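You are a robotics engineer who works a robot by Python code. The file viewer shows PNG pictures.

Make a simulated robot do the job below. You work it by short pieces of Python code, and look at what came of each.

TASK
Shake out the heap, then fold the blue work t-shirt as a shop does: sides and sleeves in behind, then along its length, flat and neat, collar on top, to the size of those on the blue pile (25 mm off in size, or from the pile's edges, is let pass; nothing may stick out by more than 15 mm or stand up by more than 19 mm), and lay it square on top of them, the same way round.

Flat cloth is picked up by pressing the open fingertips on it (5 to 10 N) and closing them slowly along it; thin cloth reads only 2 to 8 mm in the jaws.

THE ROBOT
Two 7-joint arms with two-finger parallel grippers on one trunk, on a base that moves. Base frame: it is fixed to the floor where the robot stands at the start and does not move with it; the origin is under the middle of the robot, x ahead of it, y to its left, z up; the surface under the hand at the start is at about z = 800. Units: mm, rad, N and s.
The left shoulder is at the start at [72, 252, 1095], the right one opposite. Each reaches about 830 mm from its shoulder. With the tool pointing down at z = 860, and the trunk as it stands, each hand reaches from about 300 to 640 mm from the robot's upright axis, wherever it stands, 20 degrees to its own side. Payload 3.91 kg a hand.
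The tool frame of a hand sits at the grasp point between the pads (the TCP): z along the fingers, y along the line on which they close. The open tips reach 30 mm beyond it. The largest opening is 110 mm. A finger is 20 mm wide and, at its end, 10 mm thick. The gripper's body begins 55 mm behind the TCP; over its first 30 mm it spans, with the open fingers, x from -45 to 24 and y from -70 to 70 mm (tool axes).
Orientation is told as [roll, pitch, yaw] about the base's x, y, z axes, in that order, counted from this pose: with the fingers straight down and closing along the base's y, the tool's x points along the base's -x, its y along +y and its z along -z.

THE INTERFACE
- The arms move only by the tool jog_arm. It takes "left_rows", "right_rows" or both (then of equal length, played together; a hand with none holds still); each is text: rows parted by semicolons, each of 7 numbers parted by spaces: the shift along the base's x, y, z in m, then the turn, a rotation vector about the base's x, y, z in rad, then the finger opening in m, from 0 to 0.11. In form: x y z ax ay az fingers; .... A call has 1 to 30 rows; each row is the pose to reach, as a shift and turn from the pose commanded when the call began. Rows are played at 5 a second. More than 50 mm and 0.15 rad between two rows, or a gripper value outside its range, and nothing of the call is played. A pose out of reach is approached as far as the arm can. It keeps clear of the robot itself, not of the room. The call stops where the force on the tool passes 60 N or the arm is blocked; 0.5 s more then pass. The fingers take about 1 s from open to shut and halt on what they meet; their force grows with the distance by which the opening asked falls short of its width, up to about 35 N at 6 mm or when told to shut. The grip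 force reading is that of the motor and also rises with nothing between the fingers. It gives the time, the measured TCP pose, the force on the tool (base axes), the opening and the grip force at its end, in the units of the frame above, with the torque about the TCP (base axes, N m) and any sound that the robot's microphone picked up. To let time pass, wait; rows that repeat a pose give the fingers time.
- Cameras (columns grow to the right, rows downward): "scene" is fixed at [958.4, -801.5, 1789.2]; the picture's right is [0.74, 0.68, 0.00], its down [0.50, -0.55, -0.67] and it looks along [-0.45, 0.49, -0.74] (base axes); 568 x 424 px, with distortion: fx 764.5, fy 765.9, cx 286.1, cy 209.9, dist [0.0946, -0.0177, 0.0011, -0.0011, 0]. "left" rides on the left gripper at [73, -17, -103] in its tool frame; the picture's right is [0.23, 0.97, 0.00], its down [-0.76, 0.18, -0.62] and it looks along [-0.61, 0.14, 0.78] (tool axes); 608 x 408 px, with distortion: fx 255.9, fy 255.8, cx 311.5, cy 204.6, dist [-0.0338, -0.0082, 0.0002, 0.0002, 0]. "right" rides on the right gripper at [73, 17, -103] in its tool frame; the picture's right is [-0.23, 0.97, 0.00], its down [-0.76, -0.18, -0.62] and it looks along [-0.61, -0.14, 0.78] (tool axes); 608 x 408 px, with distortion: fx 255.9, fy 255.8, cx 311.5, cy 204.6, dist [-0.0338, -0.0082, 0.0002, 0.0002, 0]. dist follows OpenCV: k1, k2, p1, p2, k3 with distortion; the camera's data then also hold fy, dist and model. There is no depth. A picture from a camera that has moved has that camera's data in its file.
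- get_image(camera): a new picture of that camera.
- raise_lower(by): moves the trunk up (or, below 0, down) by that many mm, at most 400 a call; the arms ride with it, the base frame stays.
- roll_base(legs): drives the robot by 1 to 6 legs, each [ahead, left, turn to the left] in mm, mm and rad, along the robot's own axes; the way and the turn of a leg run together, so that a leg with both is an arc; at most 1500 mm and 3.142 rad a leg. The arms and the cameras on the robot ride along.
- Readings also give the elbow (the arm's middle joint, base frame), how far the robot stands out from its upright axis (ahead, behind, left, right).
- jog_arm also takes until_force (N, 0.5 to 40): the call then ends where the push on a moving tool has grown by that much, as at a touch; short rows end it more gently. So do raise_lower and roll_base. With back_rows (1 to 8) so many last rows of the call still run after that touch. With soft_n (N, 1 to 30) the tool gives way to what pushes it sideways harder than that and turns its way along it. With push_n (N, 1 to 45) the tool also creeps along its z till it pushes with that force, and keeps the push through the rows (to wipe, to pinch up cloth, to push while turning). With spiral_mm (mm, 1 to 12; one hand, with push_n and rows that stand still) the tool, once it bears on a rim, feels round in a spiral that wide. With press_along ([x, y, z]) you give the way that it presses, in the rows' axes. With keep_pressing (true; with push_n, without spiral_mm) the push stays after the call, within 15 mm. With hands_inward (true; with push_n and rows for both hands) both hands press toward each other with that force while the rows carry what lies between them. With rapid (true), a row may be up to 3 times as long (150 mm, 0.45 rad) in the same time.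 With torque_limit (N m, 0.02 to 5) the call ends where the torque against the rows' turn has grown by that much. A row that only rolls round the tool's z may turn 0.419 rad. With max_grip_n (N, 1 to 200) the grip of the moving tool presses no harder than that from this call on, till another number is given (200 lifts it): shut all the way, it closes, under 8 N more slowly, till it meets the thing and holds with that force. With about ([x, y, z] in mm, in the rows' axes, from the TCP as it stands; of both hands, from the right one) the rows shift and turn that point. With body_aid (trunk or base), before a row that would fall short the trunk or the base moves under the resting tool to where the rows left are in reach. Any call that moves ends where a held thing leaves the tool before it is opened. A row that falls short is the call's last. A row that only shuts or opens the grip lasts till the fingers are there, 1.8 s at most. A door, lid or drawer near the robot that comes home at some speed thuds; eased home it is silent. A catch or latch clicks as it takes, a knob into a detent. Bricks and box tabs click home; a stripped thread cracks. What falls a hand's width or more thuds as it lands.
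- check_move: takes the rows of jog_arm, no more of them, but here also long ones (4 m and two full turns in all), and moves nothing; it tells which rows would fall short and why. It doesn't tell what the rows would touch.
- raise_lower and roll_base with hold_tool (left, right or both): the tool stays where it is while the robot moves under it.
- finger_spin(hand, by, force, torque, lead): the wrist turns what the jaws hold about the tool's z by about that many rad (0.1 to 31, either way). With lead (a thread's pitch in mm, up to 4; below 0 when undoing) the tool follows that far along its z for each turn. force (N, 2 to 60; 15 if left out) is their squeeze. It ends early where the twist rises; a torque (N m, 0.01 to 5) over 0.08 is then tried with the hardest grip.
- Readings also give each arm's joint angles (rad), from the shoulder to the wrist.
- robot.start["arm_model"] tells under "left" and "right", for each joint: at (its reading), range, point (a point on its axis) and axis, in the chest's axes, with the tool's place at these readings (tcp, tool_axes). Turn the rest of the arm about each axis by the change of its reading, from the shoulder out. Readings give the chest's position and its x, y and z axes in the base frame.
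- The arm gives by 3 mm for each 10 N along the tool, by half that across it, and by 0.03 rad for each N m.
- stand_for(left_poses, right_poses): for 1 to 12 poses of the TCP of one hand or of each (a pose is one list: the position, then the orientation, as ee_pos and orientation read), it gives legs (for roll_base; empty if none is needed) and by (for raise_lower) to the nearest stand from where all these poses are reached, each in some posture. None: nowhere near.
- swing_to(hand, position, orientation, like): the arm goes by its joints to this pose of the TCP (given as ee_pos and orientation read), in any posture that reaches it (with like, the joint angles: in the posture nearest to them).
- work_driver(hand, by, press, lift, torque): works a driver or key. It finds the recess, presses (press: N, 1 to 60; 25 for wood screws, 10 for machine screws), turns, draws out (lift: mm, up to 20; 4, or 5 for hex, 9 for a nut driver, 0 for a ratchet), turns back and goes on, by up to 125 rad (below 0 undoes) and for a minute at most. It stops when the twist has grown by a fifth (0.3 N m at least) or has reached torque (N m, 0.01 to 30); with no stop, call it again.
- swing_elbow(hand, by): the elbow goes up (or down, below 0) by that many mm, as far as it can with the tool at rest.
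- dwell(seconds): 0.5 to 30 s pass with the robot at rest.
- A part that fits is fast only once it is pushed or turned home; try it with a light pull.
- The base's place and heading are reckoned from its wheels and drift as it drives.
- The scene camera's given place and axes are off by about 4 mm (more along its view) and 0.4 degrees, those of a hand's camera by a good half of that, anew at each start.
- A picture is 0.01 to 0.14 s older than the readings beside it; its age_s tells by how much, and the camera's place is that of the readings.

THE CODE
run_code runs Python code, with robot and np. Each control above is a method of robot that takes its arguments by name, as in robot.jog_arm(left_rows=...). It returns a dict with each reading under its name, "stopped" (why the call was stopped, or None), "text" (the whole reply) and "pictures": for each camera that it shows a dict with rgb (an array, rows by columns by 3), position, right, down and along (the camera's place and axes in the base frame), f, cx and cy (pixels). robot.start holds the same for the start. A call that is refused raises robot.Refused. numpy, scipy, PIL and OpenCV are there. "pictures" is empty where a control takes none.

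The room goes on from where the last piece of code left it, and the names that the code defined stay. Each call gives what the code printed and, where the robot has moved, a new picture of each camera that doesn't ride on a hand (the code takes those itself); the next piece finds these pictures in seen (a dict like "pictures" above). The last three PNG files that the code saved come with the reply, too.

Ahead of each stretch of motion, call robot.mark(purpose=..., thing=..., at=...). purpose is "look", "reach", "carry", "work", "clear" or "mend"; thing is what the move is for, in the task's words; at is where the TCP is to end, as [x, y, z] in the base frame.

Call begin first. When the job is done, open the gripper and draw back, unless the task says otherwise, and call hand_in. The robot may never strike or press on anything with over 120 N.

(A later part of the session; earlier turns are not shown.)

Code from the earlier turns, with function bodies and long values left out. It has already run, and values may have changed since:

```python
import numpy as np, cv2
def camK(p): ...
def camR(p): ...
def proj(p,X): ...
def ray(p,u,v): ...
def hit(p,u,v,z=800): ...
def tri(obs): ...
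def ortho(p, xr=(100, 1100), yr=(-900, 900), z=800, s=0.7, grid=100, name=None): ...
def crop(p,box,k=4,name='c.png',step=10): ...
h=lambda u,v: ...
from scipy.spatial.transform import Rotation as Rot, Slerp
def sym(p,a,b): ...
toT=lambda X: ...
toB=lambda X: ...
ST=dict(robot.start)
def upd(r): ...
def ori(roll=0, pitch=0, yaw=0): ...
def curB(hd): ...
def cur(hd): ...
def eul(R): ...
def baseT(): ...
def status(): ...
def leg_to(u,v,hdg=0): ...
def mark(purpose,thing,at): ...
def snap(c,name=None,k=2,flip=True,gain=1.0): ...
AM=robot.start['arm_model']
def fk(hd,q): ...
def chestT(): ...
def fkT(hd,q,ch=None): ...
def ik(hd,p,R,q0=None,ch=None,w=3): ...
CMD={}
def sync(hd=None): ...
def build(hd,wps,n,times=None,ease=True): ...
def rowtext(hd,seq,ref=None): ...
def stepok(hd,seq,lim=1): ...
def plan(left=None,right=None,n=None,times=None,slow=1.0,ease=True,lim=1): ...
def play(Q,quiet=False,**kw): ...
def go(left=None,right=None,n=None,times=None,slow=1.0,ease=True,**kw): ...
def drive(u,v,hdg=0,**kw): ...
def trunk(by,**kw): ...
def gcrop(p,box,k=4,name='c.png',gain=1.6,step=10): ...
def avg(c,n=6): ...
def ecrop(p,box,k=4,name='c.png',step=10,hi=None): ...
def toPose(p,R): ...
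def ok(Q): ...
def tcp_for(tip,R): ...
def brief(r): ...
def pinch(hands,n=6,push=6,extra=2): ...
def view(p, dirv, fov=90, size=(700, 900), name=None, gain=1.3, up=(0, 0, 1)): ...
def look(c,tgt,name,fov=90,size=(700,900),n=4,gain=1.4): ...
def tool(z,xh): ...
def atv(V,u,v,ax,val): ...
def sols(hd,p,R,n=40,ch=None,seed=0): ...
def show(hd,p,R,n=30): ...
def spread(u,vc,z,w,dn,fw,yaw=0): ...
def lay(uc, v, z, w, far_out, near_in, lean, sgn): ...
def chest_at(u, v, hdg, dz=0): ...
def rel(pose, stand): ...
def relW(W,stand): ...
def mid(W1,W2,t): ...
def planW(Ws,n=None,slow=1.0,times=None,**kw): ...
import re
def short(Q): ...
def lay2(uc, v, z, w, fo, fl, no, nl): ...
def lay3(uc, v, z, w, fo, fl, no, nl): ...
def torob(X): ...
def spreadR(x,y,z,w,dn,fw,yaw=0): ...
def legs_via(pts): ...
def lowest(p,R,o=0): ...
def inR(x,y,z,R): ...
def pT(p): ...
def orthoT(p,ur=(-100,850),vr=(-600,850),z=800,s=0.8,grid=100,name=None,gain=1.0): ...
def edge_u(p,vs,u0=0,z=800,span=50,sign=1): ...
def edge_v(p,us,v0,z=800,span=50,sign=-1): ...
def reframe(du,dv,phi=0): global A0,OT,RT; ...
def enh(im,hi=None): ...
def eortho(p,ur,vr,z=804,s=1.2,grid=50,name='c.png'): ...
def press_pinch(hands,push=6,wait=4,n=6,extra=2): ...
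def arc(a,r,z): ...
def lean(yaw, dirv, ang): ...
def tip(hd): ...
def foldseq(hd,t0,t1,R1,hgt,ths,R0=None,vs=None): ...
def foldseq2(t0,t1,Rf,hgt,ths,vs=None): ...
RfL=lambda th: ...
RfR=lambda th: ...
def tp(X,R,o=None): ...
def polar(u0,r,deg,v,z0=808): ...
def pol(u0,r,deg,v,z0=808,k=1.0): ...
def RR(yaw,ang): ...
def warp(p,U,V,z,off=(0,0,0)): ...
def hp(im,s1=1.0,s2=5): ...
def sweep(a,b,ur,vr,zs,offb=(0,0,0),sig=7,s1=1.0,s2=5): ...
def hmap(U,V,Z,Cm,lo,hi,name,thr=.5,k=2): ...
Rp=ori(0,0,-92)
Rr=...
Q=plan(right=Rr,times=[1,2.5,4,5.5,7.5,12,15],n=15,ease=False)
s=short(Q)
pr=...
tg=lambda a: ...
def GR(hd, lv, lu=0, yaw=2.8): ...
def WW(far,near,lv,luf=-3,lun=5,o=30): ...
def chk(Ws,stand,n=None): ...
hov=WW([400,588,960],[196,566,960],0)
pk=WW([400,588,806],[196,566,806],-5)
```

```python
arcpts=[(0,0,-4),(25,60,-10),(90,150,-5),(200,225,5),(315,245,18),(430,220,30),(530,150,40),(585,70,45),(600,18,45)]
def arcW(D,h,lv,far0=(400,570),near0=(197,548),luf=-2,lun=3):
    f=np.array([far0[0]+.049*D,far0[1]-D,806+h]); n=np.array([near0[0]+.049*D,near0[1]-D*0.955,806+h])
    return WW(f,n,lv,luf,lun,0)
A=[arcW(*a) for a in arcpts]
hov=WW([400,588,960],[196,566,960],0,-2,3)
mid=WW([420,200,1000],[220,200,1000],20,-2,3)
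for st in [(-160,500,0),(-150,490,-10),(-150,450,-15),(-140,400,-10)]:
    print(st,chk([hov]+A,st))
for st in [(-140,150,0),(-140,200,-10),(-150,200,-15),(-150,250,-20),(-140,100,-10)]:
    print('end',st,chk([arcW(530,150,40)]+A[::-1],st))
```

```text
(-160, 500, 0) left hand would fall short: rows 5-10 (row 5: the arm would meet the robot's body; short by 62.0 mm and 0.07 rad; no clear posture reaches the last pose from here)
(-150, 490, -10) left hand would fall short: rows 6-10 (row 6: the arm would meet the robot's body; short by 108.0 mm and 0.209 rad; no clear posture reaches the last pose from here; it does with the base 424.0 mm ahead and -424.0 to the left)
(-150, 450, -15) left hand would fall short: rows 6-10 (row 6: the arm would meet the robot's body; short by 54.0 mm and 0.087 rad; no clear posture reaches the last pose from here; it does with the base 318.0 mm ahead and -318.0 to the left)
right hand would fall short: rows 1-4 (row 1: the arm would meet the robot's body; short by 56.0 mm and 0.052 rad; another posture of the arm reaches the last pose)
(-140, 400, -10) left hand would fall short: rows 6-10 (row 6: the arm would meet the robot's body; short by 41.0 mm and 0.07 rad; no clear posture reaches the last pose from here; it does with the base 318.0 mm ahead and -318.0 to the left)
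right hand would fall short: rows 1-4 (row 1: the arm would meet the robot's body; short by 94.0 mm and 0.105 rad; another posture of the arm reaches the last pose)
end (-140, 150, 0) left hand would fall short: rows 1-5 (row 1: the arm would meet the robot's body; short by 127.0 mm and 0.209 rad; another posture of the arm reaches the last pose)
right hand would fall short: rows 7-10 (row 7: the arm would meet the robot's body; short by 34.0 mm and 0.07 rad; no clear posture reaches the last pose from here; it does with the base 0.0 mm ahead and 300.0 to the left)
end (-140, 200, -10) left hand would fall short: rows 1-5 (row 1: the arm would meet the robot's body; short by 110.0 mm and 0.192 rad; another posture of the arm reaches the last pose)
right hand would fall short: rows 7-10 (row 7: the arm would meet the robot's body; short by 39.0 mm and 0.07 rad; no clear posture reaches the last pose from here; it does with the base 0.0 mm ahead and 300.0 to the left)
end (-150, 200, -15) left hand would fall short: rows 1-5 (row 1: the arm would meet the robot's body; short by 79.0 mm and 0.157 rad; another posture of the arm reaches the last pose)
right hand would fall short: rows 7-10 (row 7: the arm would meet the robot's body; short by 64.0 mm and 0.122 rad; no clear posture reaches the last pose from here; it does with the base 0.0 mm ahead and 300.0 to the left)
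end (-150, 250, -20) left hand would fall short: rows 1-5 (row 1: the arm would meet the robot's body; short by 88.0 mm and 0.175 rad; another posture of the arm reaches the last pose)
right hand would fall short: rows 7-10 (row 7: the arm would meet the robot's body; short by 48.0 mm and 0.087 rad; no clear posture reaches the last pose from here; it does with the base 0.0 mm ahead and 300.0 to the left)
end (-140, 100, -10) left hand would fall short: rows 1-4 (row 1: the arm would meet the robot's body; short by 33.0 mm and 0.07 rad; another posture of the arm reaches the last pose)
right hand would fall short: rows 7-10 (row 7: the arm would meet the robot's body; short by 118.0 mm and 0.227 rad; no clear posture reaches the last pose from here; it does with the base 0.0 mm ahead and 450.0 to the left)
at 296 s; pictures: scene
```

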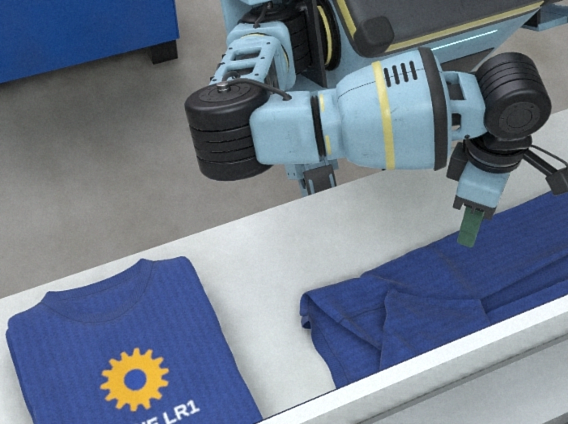

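```python
def okk(Ws,st):
    t=chk(Ws,st); 
    if 'every row' in t: return 'ok'
    return ' '.join(m[0][0].upper()+m[1]+('b' if 'body' in m[2] else 'j' if 'joint' in m[2] else 'r') for m in re.findall(r'(left|right) hand would fall short: rows? ([\d\-, ]+) \(([^;]*)',t))
def neutral(st):
    c,s=np.cos(np.radians(st[2])),np.sin(np.radians(st[2]))
    cu=310; cv=st[1]+(cu-st[0])*s/c*0.8
    return WW([cu+100,cv,960],[cu-100,cv,960],0,-2,3)
A=[arcW(*a) for a in arcpts]
for hd_,ub in[(-20,-160),(-30,-180),(-40,-200)]:
    for vb in(700,620,540):
        st=(ub-(60 if vb>600 else 0),vb,hd_); print(st,okk([neutral(st),hov]+A,st))
    for vb in(60,140,220,300):
        st=(ub,vb,hd_); print('end',st,okk([neutral(st),arcW(530,150,20),arcW(585,70,35),arcW(600,18,35),arcW(585,70,35),arcW(530,150,30),arcW(430,220,20),arcW(315,245,10)],st))
```

```text
(-220, 700, -20) L6-11r R9-11j
(-220, 620, -20) L6-11r R9-11j
(-160, 540, -20) L7-11b
end (-160, 60, -20) R8b
end (-160, 140, -20) L3-6r R8b
end (-160, 220, -20) L2-7r
end (-160, 300, -20) L2-7b
(-240, 700, -30) L1-11r R8-11r
(-240, 620, -30) L1-11r R2-11b
(-180, 540, -30) L7-11b R2-11b
end (-180, 60, -30) R7-8b
end (-180, 140, -30) L4r R8b
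end (-180, 220, -30) L3-6j R8b
end (-180, 300, -30) L2-7r
(-260, 700, -40) L1-11r R2-11b
(-260, 620, -40) L1-11r R2-11b
(-200, 540, -40) L7-11j R2-11b
end (-200, 60, -40) L8j R2-8b
end (-200, 140, -40) L8j R7-8b
end (-200, 220, -40) L3-5j R8b
end (-200, 300, -40) L3-6r R8b
at 296 s; pictures: scene
```

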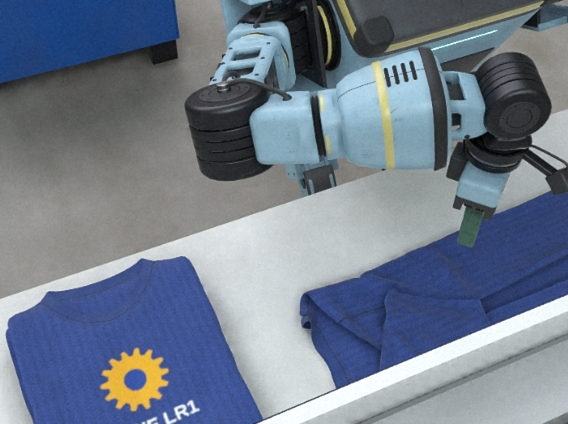

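```python
def up(lvtop): return [hov,arcW(0,0,-4),arcW(22,60,-8),arcW(60,150,-3),arcW(115,232,lvtop)]
def down(lv,luf,lun,D0=515): return [arcW(D0,232,10),arcW(560,150,20,luf=luf/2,lun=lun*.6),arcW(590,65,lv-5,luf=luf,lun=lun),arcW(600,16,lv,luf=luf,lun=lun),arcW(625,16,lv,luf=luf,lun=lun),arcW(625,60,10),arcW(628,0,4)]
for hd_ in(0,-8,-14,-20):
    for u0,v0 in[(-155,495),(-150,470),(-175,510)]:
        st=(u0,v0,hd_); s2=(u0+20,v0-400,hd_)
        print(st,okk([neutral(st)]+up(10),st),'| end',okk([neutral(s2)]+down(35,-2,3),s2),'|',okk([neutral(s2)]+down(35,6,10),s2))
```

```text
(-155, 495, 0) L6b | end L2-8b | L2-8b
(-150, 470, 0) ok | end L3-8b | L3-8b
(-175, 510, 0) L6b | end L2-8b | L2-8b
(-155, 495, -8) ok | end L4-8b | L4-8b
(-150, 470, -8) ok | end L4-7b | L4-7b
(-175, 510, -8) ok | end L3-8b | L3-8b
(-155, 495, -14) ok | end L4-7b | L5-7b
(-150, 470, -14) R2-3b | end L5-7b | L6b
(-175, 510, -14) ok | end L4-7b | L4-7b
(-155, 495, -20) R2-4b | end L6b | L6b
(-150, 470, -20) R2-5b | end ok | ok
(-175, 510, -20) R2-3b | end L5-7b | L5-7b
at 296 s; pictures: scene
```

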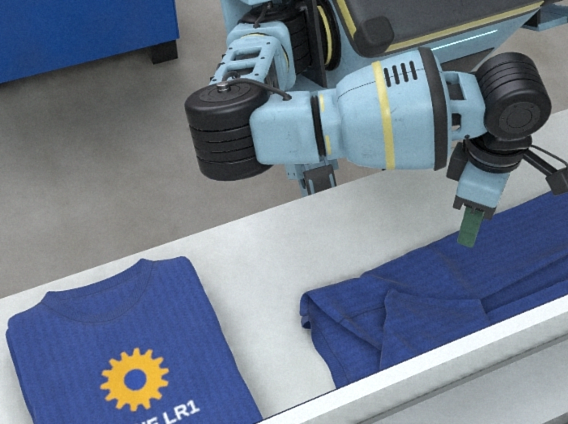

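```python
def up(): return [hov,arcW(0,0,-4),arcW(20,60,-8),arcW(52,145,-3),arcW(95,218,8)]
for st,dv in[((-155,500,-15),430),((-158,502,-16),430),((-160,503,-17),430),((-160,503,-17),440)]:
    s2=(st[0]+.049*dv,st[1]-dv,st[2])
    print(st,dv,okk([neutral(st)]+up(),st),'| end',[okk([neutral(s2)]+down(lv,luf,lun,95+dv),s2) for lv,luf,lun in[(28,-2,3),(28,5,10),(35,-2,3),(35,5,10)]])
```

```text
(-155, 500, -15) 430 ok | end ['L6b', 'ok', 'L5-6b', 'L6b']
(-158, 502, -16) 430 R2b | end ['L6b', 'ok', 'L5-6b', 'L6b']
(-160, 503, -17) 430 R2b | end ['ok', 'ok', 'L6b', 'L6b']
(-160, 503, -17) 440 R2b | end ['ok', 'ok', 'L6r', 'L6b']
at 296 s; pictures: scene
```

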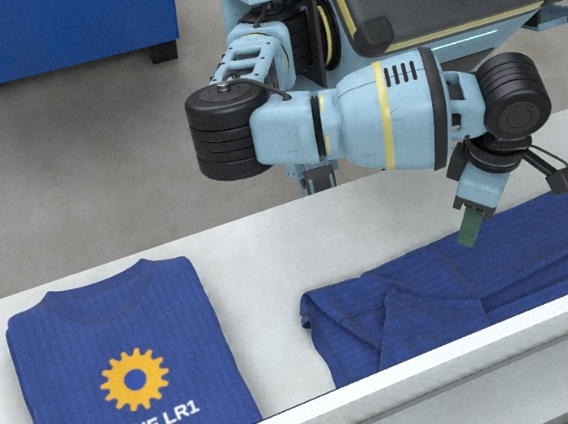

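```python
mark('reach','blue work t-shirt: hem corners',[400,588,990])
r=drive(-158,500,-13)
hov=WW([398,586,915],[197,566,915],-4,-2,3,o=40)
sync()
Q=plan(left=[hov['left']],right=[hov['right']]); s=short(Q); print(s,len(Q['left']))
if 'every row' in s:
    play(Q)
    pr=avg('right',8); pl=avg('left',8)
    eortho(pr,(-40,330),(400,830),z=803,s=2,name='c.png')
    eortho(pl,(280,520),(400,830),z=804,s=2,name='d.png')
    print(edge_u(pr,[450,500,550,600,650,700]), edge_v(pr,[60,120,180,240],780), edge_v(pl,[380,420,460],780))
```

```text
stops so far: 1
left [ 249.3  628.8 1107.8] [ 0.2 -5.3 -5.6] open 36.8 grip 0.1 F [0.4 0.1 0.1] q [ 2.51  0.9  -1.32  2.2  -1.1   1.86 -1.61] elb [ 230.  921. 1194.]
right [ 269.6  242.7 1074.4] [   0.1   -0.3 -153.6] open 38.4 grip 0.0 F [-0.2 -0.1  0.1] q [ 2.48  0.63 -1.55  1.78 -1.22  1.75  0.49] elb [  73.   15. 1202.]
base [-155.4  506.1] -13.71 chest [-104.  493. 1105.] tilt 30.1 trunk [-359.0, 155.0] t 298.5 stopped None
every row is in reach 9
stops so far: 1
left [398.9 588.8 944.1] [-3.9  1.8  2.3] open 39.8 grip 0.1 F [ 0.1 -0.3 -0.2] q [ 2.16  0.78 -1.54  1.76 -1.46  1.58 -1.87] elb [ 273.  881. 1111.]
right [195.6 568.9 945.6] [   4.     2.9 -176.7] open 38.4 grip 0.0 F [-0.1  0.1 -0.1] q [ 2.2  -0.23 -1.52  1.67 -1.52  1.66  1.61] elb [ 185.  273. 1128.]
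base [-155.3  506.4] -13.71 chest [-104.  494. 1105.] tilt 30.1 trunk [-359.0, 155.0] t 301.3 stopped None
[(450, np.float64(27.5), 78), (500, np.float64(32.0), 15), (550, np.float64(29.0), 69), (600, np.float64(30.0), 61), (650, np.float64(29.0), 8), (700, np.float64(40.5), 17)] [(60, np.float64(785.0), 16), (120, np.float64(784.5), 16), (180, np.float64(784.0), 23), (240, np.float64(783.5), 21)] [(380, np.float64(785.0), 45), (420, np.float64(785.0), 45), (460, np.float64(785.5), 51)]
at 301 s; pictures: scene, c.png, d.png
```

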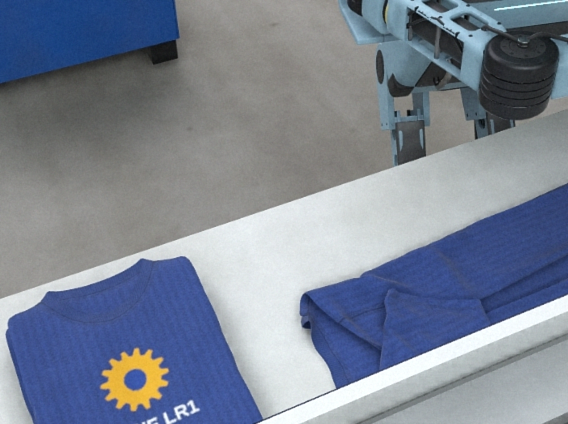

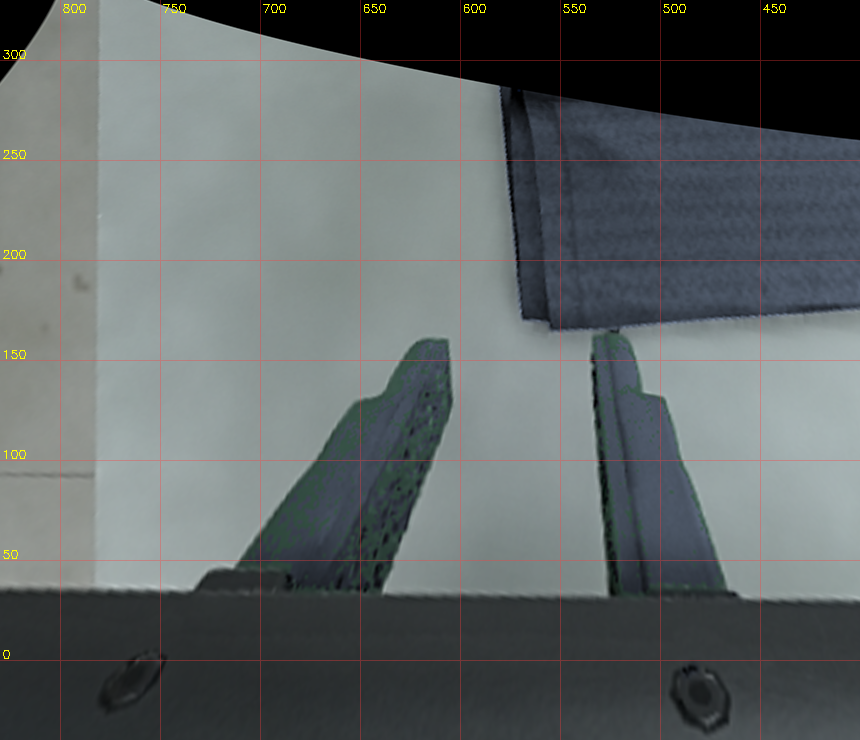

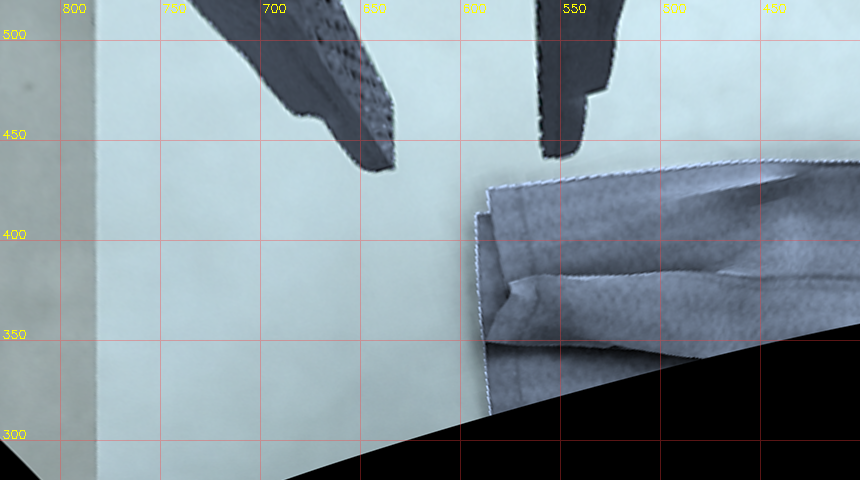

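```python
def edge_pinch(shifts,push=6,wait=4,n=8,extra=2):
    Q={}
    for hd,sh in shifts.items():
        p,R,o=CMD[hd]; sh=np.array(sh,float)
        Q[hd]=[(p,R,o)]*wait+[(p+sh*min(1,(i+1.5)/n),R,o*(1-(i+1)/n)) for i in range(n)]+[(p+sh,R,0)]*extra
    s=short(Q); print(s)
    if 'every row' in s:
        r=play(Q,push_n=push); sync()
        for hd in shifts: CMD[hd]=(CMD[hd][0],CMD[hd][1],0)
        return r
sync()
W1=WW([400,573,845],[195,552,845],-4,-1.5,2,o=46); W2=WW([400,573,813],[195,552,813],-4,-1.5,2,o=46)
Q=plan(left=[W1['left'],W2['left']],right=[W1['right'],W2['right']],n=5); s=short(Q); print(s)
if 'every row' in s:
    mark('reach','blue work t-shirt: hem corners',W2['left'][0]); play(Q)
    pr=avg('right',4); pl=avg('left',4); snap('right','r.png'); snap('left','l.png')
```

```text
every row is in reach
stops so far: 1
left [400.3 575.5 843.2] [-3.8  1.8  2.7] open 45.8 grip 0.1 F [ 0.4 -0.  -0.2] q [ 1.98  0.74 -1.6   1.73 -1.62  1.42 -1.86] elb [ 278.  867. 1064.]
right [193.4 554.2 842.6] [   4.2    1.9 -177.2] open 46.2 grip 0.1 F [-0.4  0.1 -0.1] q [ 2.04 -0.2  -1.72  1.7  -1.67  1.52  1.62] elb [ 186.  261. 1072.]
base [-155.3  506.4] -13.71 chest [-104.  494. 1105.] tilt 30.1 trunk [-359.0, 155.0] t 302.8 stopped None
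at 303 s; pictures: scene, r.png, l.png
```

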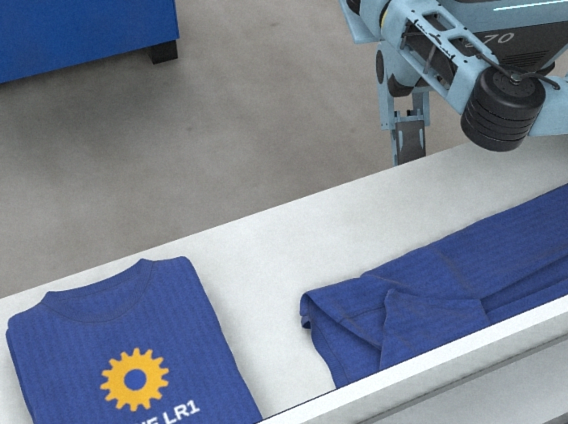

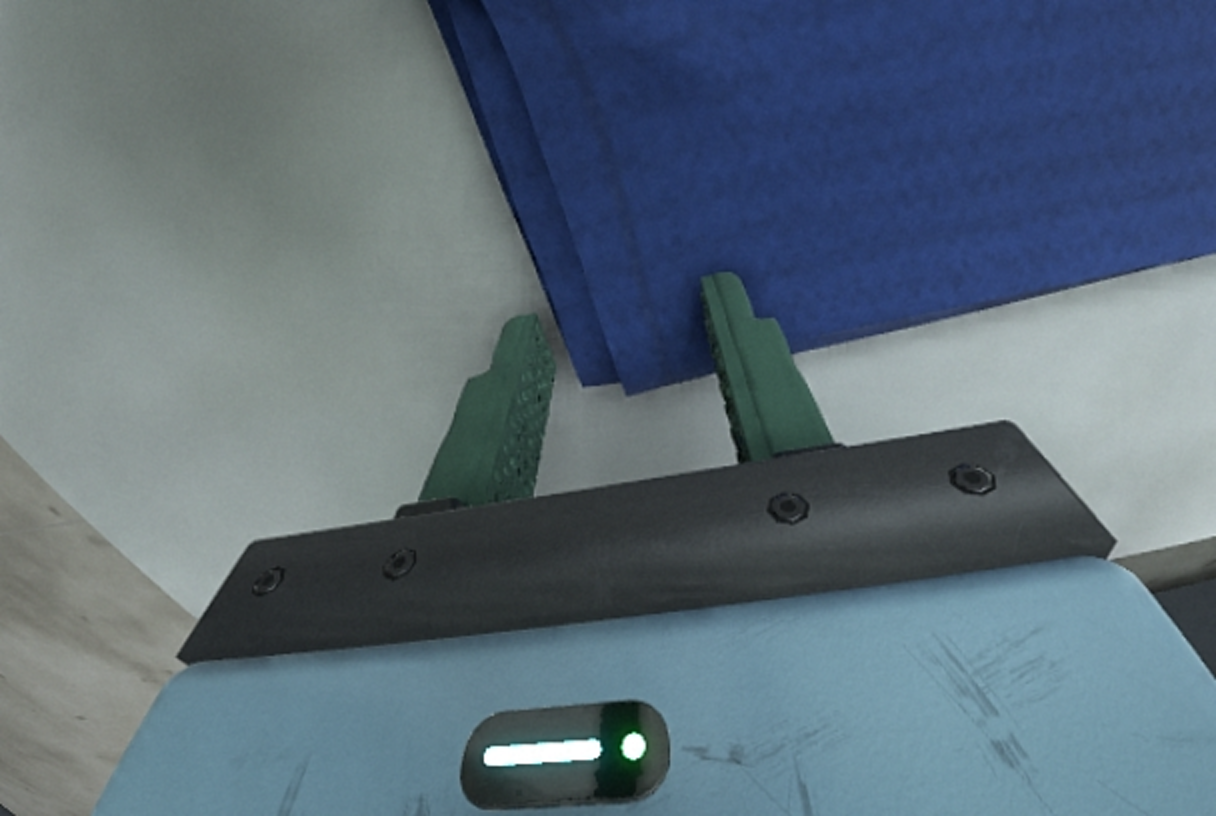

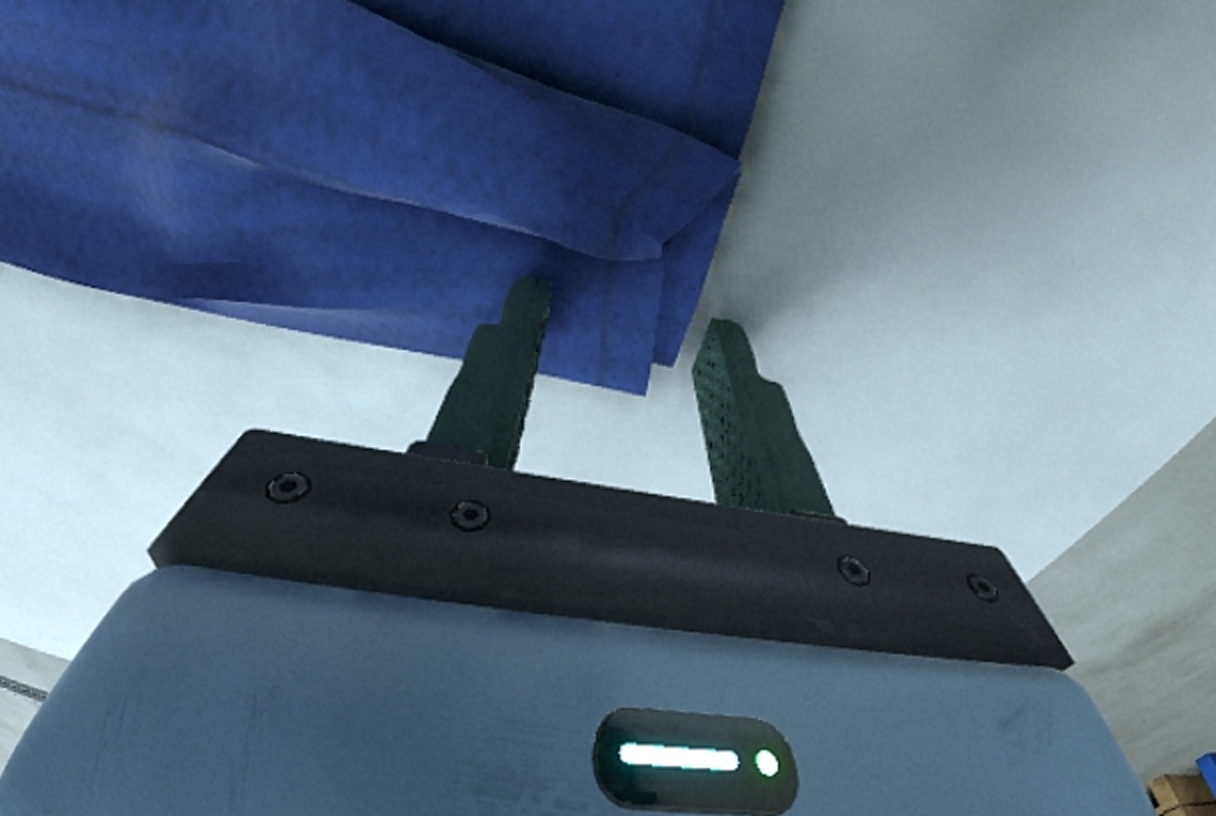

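```python
sh=np.array([.049,-.999,0])*21
r=edge_pinch({'left':sh,'right':sh},push=6,wait=4,n=8,extra=3)
pr=avg('right',4); pl=avg('left',4); snap('right','r.png'); snap('left','l.png')
```

```text
every row is in reach
stops so far: 1
left [401.5 553.4 837.8] [-4.   1.6  3.2] open 4.4 grip 35.4 F [0.1 1.5 6. ] q [ 1.97  0.68 -1.6   1.69 -1.64  1.42 -1.83] elb [ 285.  849. 1059.]
right [194.5 533.1 837. ] [   3.8    2.2 -177.1] open 6.4 grip 11.9 F [-0.3  1.1  4.6] q [ 2.04 -0.13 -1.73  1.76 -1.69  1.5   1.62] elb [ 187.  240. 1070.]
base [-155.3  506.4] -13.71 chest [-104.  494. 1105.] tilt 30.1 trunk [-359.0, 155.0] t 306.1 stopped None
at 306 s; pictures: scene, r.png, l.png
```

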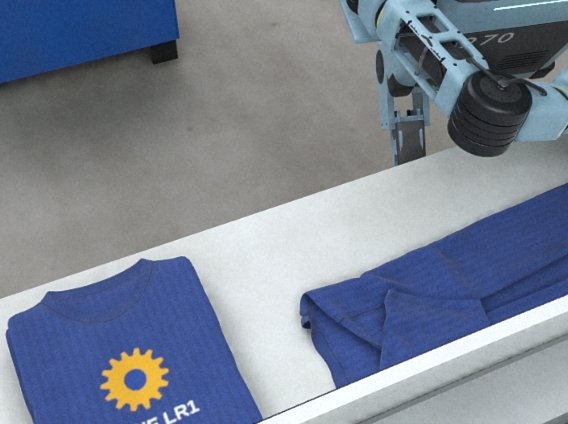

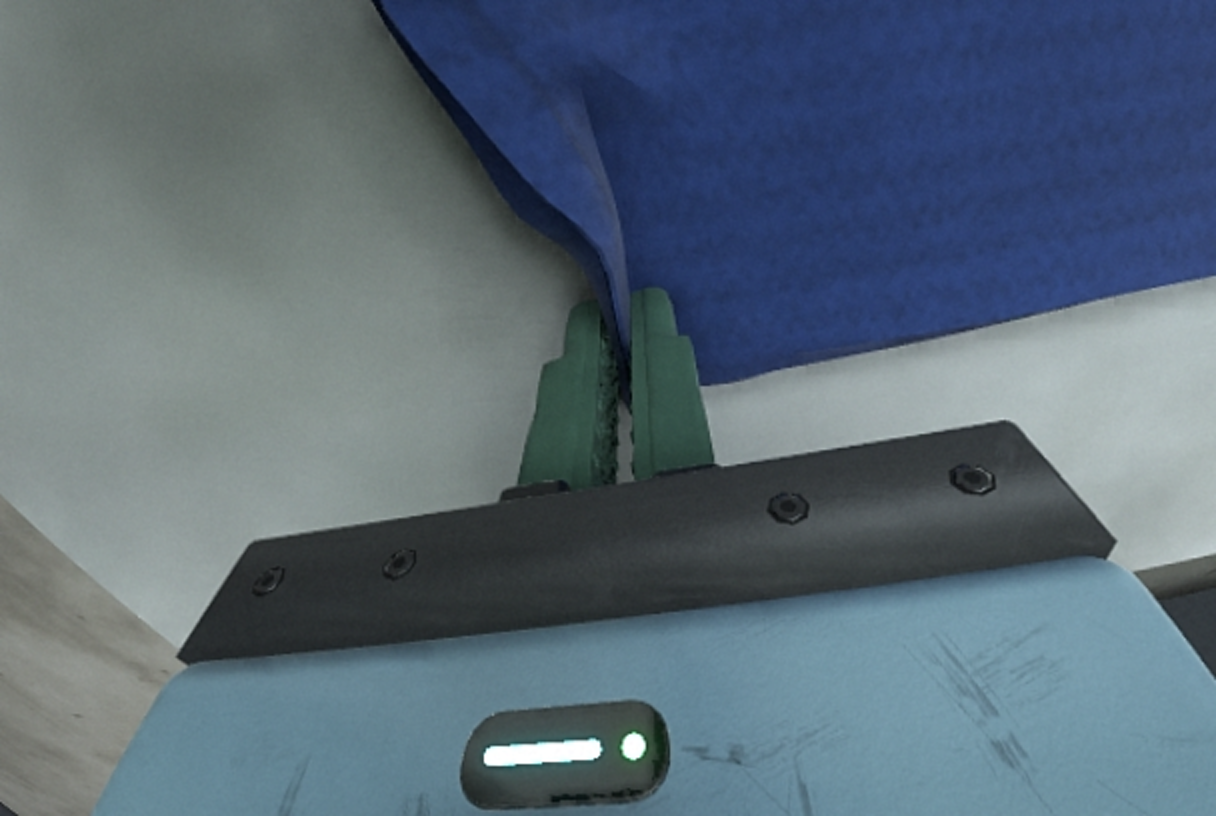

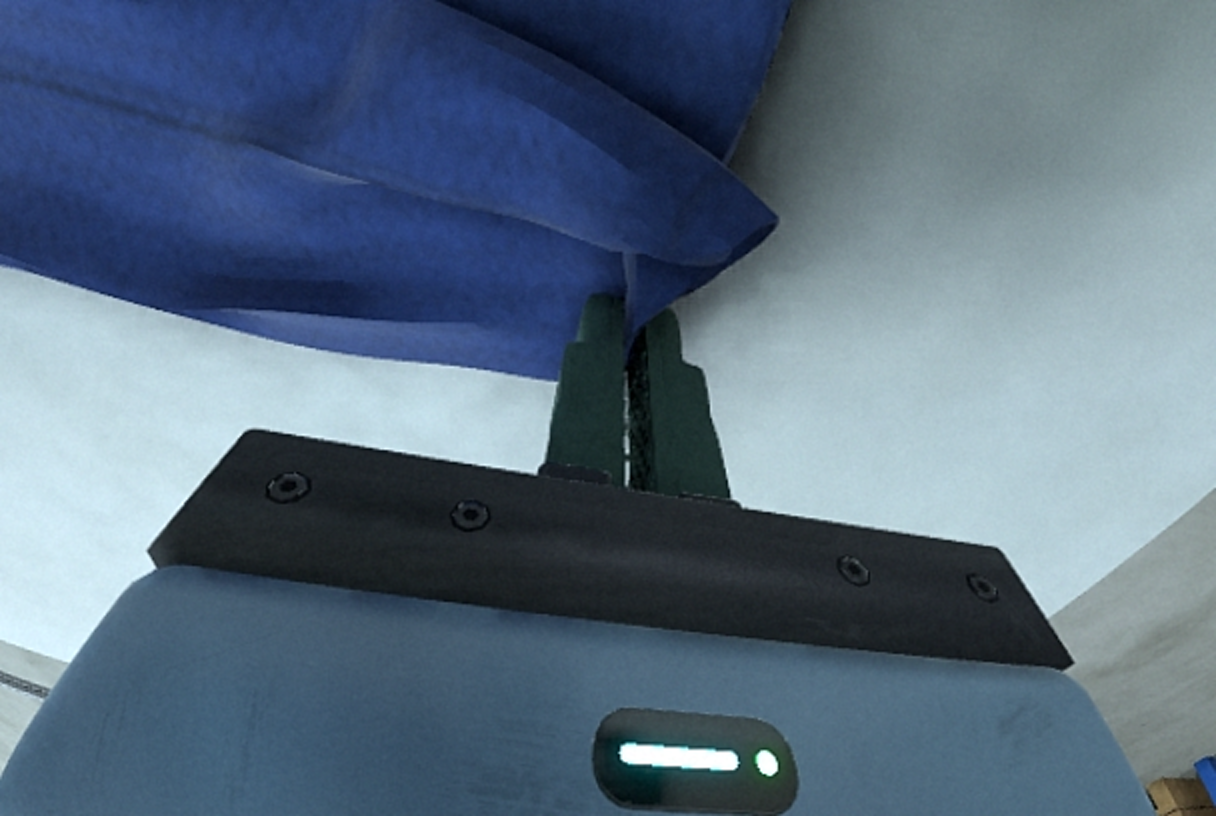

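```python
def arcW(D,h,lv,far0=(401.5,551),near0=(195,531),luf=-1.6,lun=2.2):
    f=np.array([far0[0]+.049*D+min(h,30)/30,far0[1]-D,807+h]); n=np.array([near0[0]+.049*D-min(h,30)/30,near0[1]-D*0.95,807+h])
    return WW(f,n,lv,luf,lun,0)
Ws=[arcW(0,1,-4),arcW(8,30,-7),arcW(25,75,-4),arcW(45,115,5)]
Q=planW(Ws,n=8,times=[1.5,3.5,6,8]); s=short(Q); print(s)
if 'every row' in s:
    mark('work','blue work t-shirt: fold along its length',Ws[-1]['left'][0]); play(Q)
    pr=avg('right',4); pl=avg('left',4); snap('right','r.png',gain=1.3); snap('left','l.png',gain=1.3)
```

```text
every row is in reach
stops so far: 1
left [405.5 503.2 948.5] [4.7 1.7 3. ] open 4.1 grip 35.3 F [ 0.2 -0.  -0.3] q [ 2.17  0.45 -1.54  1.52 -1.5   1.72 -1.78] elb [ 304.  776. 1118.]
right [195.8 485.3 950. ] [  -4.7    2.1 -177.5] open 6.2 grip 11.3 F [ 0.4 -0.2 -0.4] q [ 2.15  0.1  -1.48  1.96 -1.52  1.56  1.58] elb [ 177.  162. 1115.]
base [-155.3  506.4] -13.71 chest [-104.  494. 1105.] tilt 30.1 trunk [-359.0, 155.0] t 308.1 stopped None
at 308 s; pictures: scene, r.png, l.png
```

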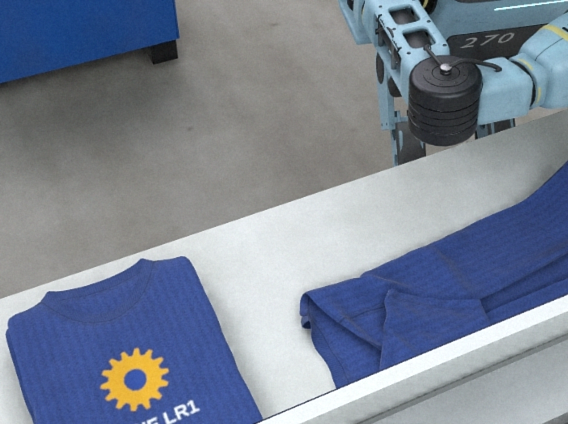

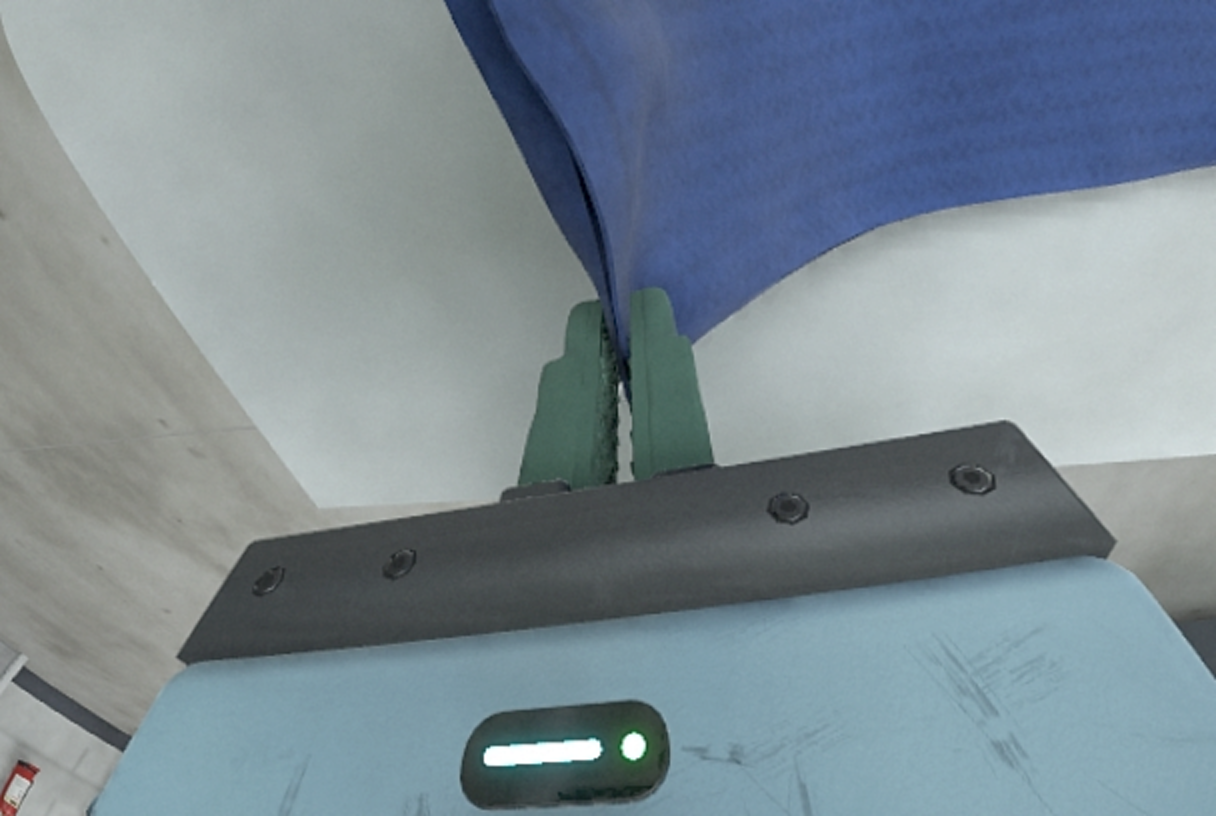

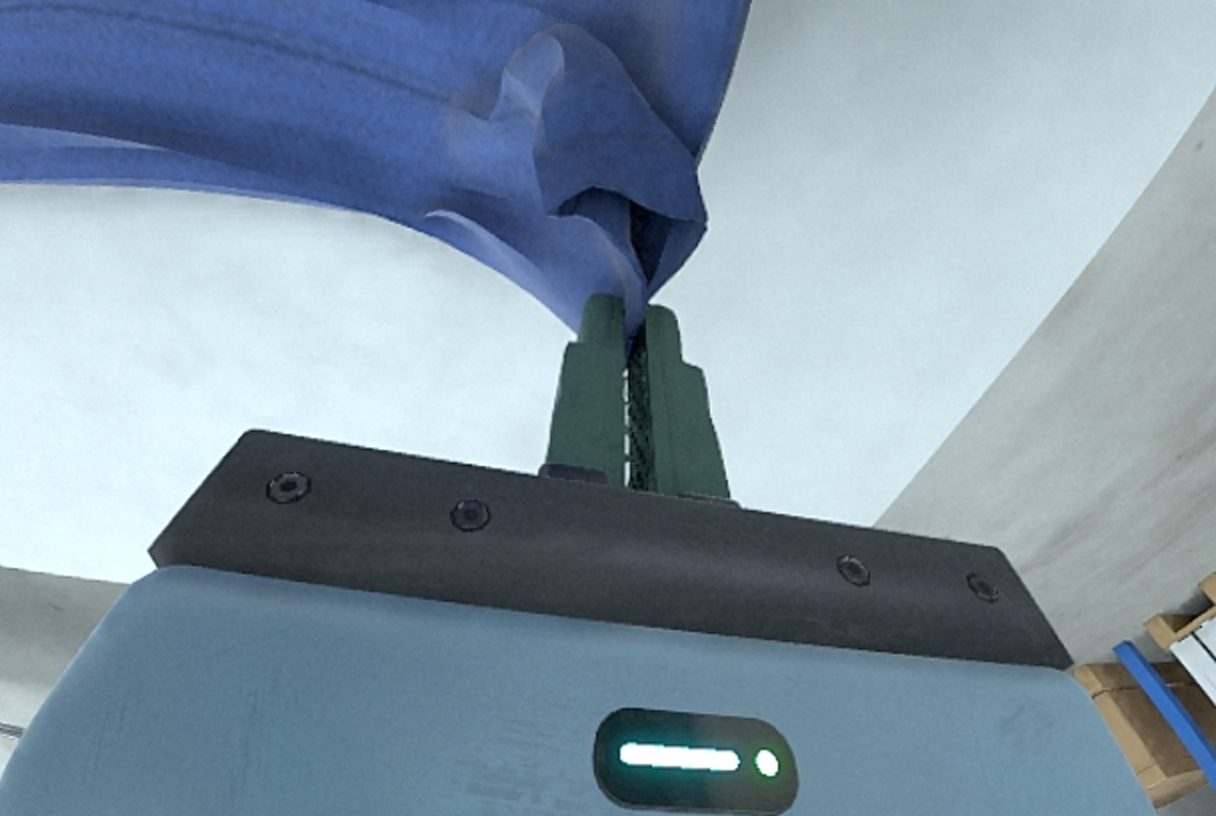

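```python
mark('work','blue work t-shirt: fold along its length',[426,78,948])
r=drive(-134.5,82,-13.7)
pr=avg('right',4); pl=avg('left',4); ps=avg('scene',6); snap('right','r.png',gain=1.3); snap('left','l.png',gain=1.3)
ecrop(ps,(280,130,568,424),k=3,name='e.png',step=1000)
```

```text
stops so far: 1
left [430.1  78.8 949. ] [4.5 1.7 3.1] open 4.1 grip 35.2 F [-0.2  0.2 -0.2] q [ 2.17  0.46 -1.54  1.52 -1.5   1.72 -1.78] elb [ 327.  352. 1118.]
right [220.4  59.2 949.5] [  -4.5    2.1 -177.2] open 6.2 grip 11.5 F [ 0.4  0.2 -0.1] q [ 2.15  0.1  -1.48  1.96 -1.52  1.56  1.58] elb [ 203. -264. 1115.]
base [-129.4   80. ] -13.59 chest [ -79.   67. 1105.] tilt 30.1 trunk [-359.0, 155.0] t 312.4 stopped None
at 313 s; pictures: scene, r.png, l.png, e.png
```

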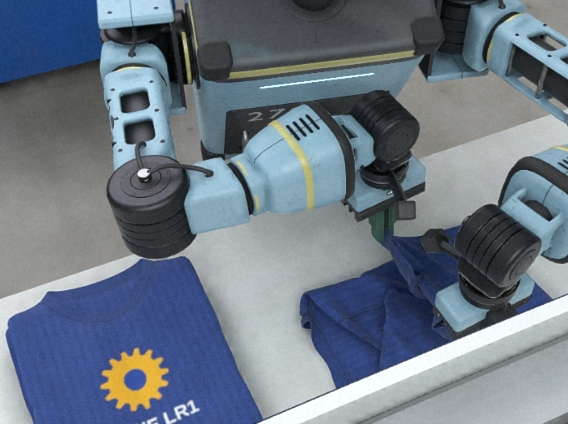

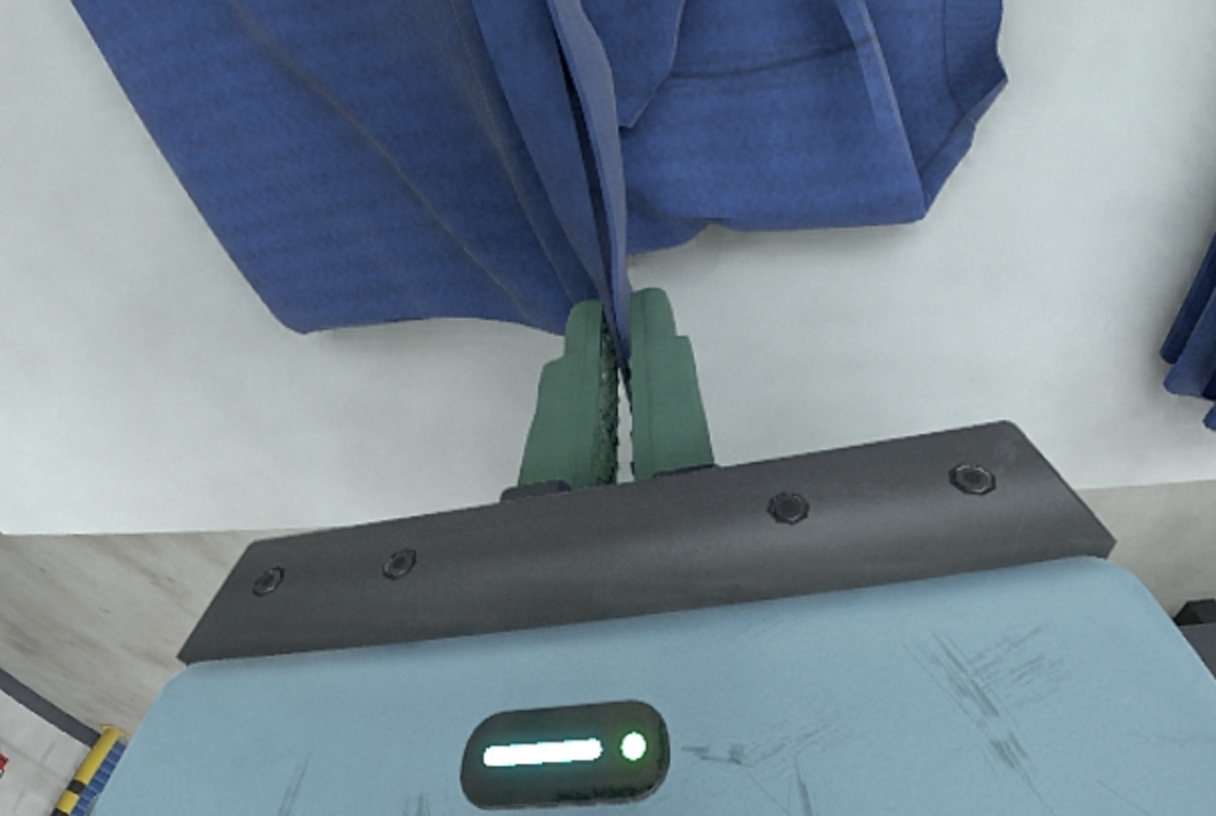

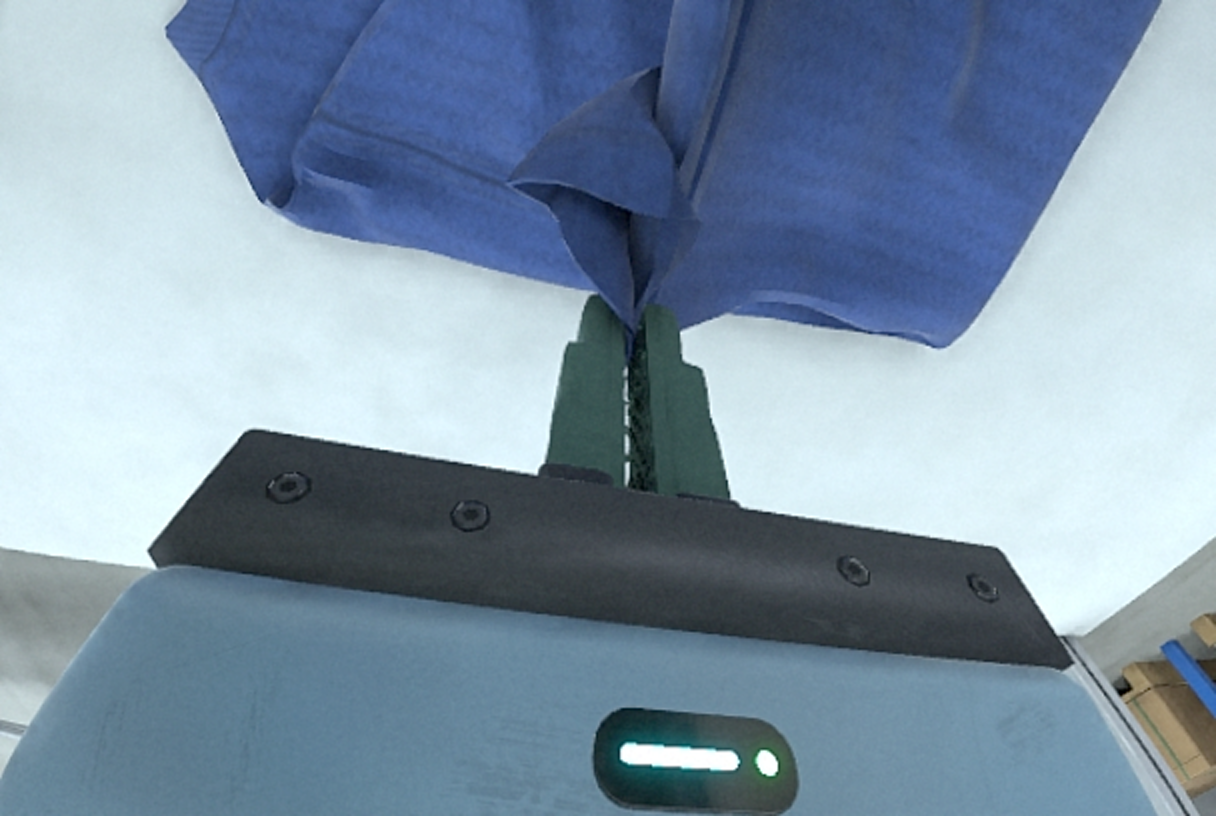

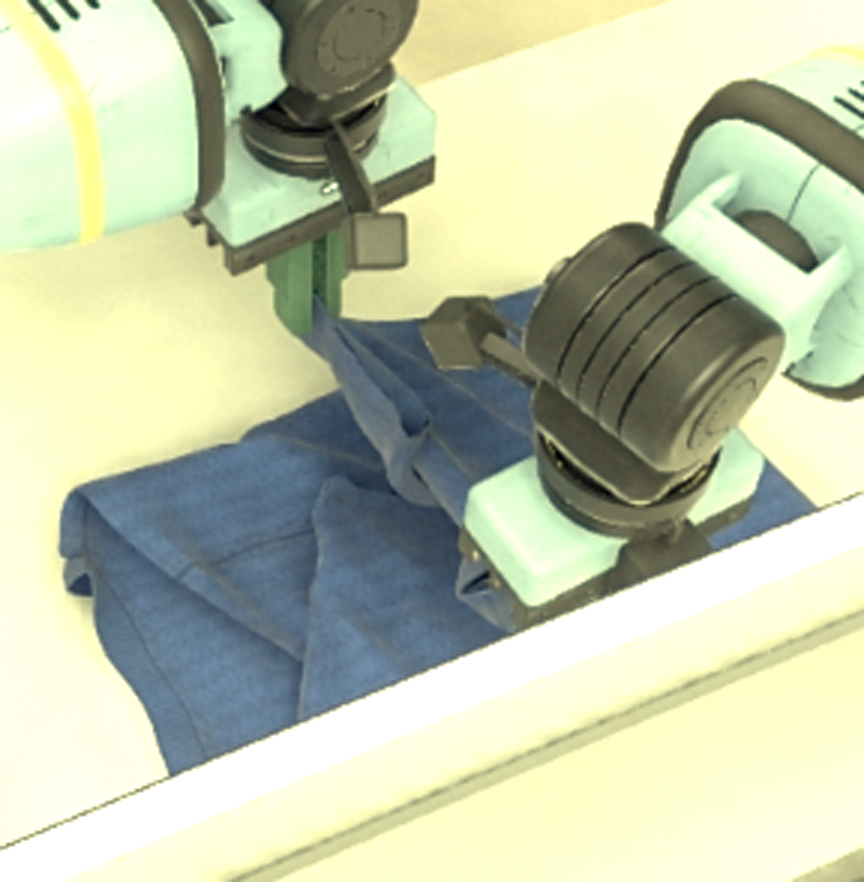

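```python
pr=avg('right',8); pl=avg('left',8)
eortho(pr,(-30,340),(-230,380),z=807,s=2,name='c.png')
eortho(pl,(330,520),(-150,380),z=807,s=2.2,name='d.png')
print(edge_u(pr,[-100,-50,0,200,250,300],span=25), tip('left'),tip('right'))
```

```text
[(-100, np.float64(-20.5), 3), (-50, np.float64(12.5), 1), (0, np.float64(16.5), 17), (200, np.float64(-19.5), 1), (250, np.float64(20.0), 96), (300, np.float64(14.0), 97)] [429.09953713  81.10150996 919.10467168] [221.38272949  61.62998212 919.61168397]
at 313 s; pictures: c.png, d.png
```

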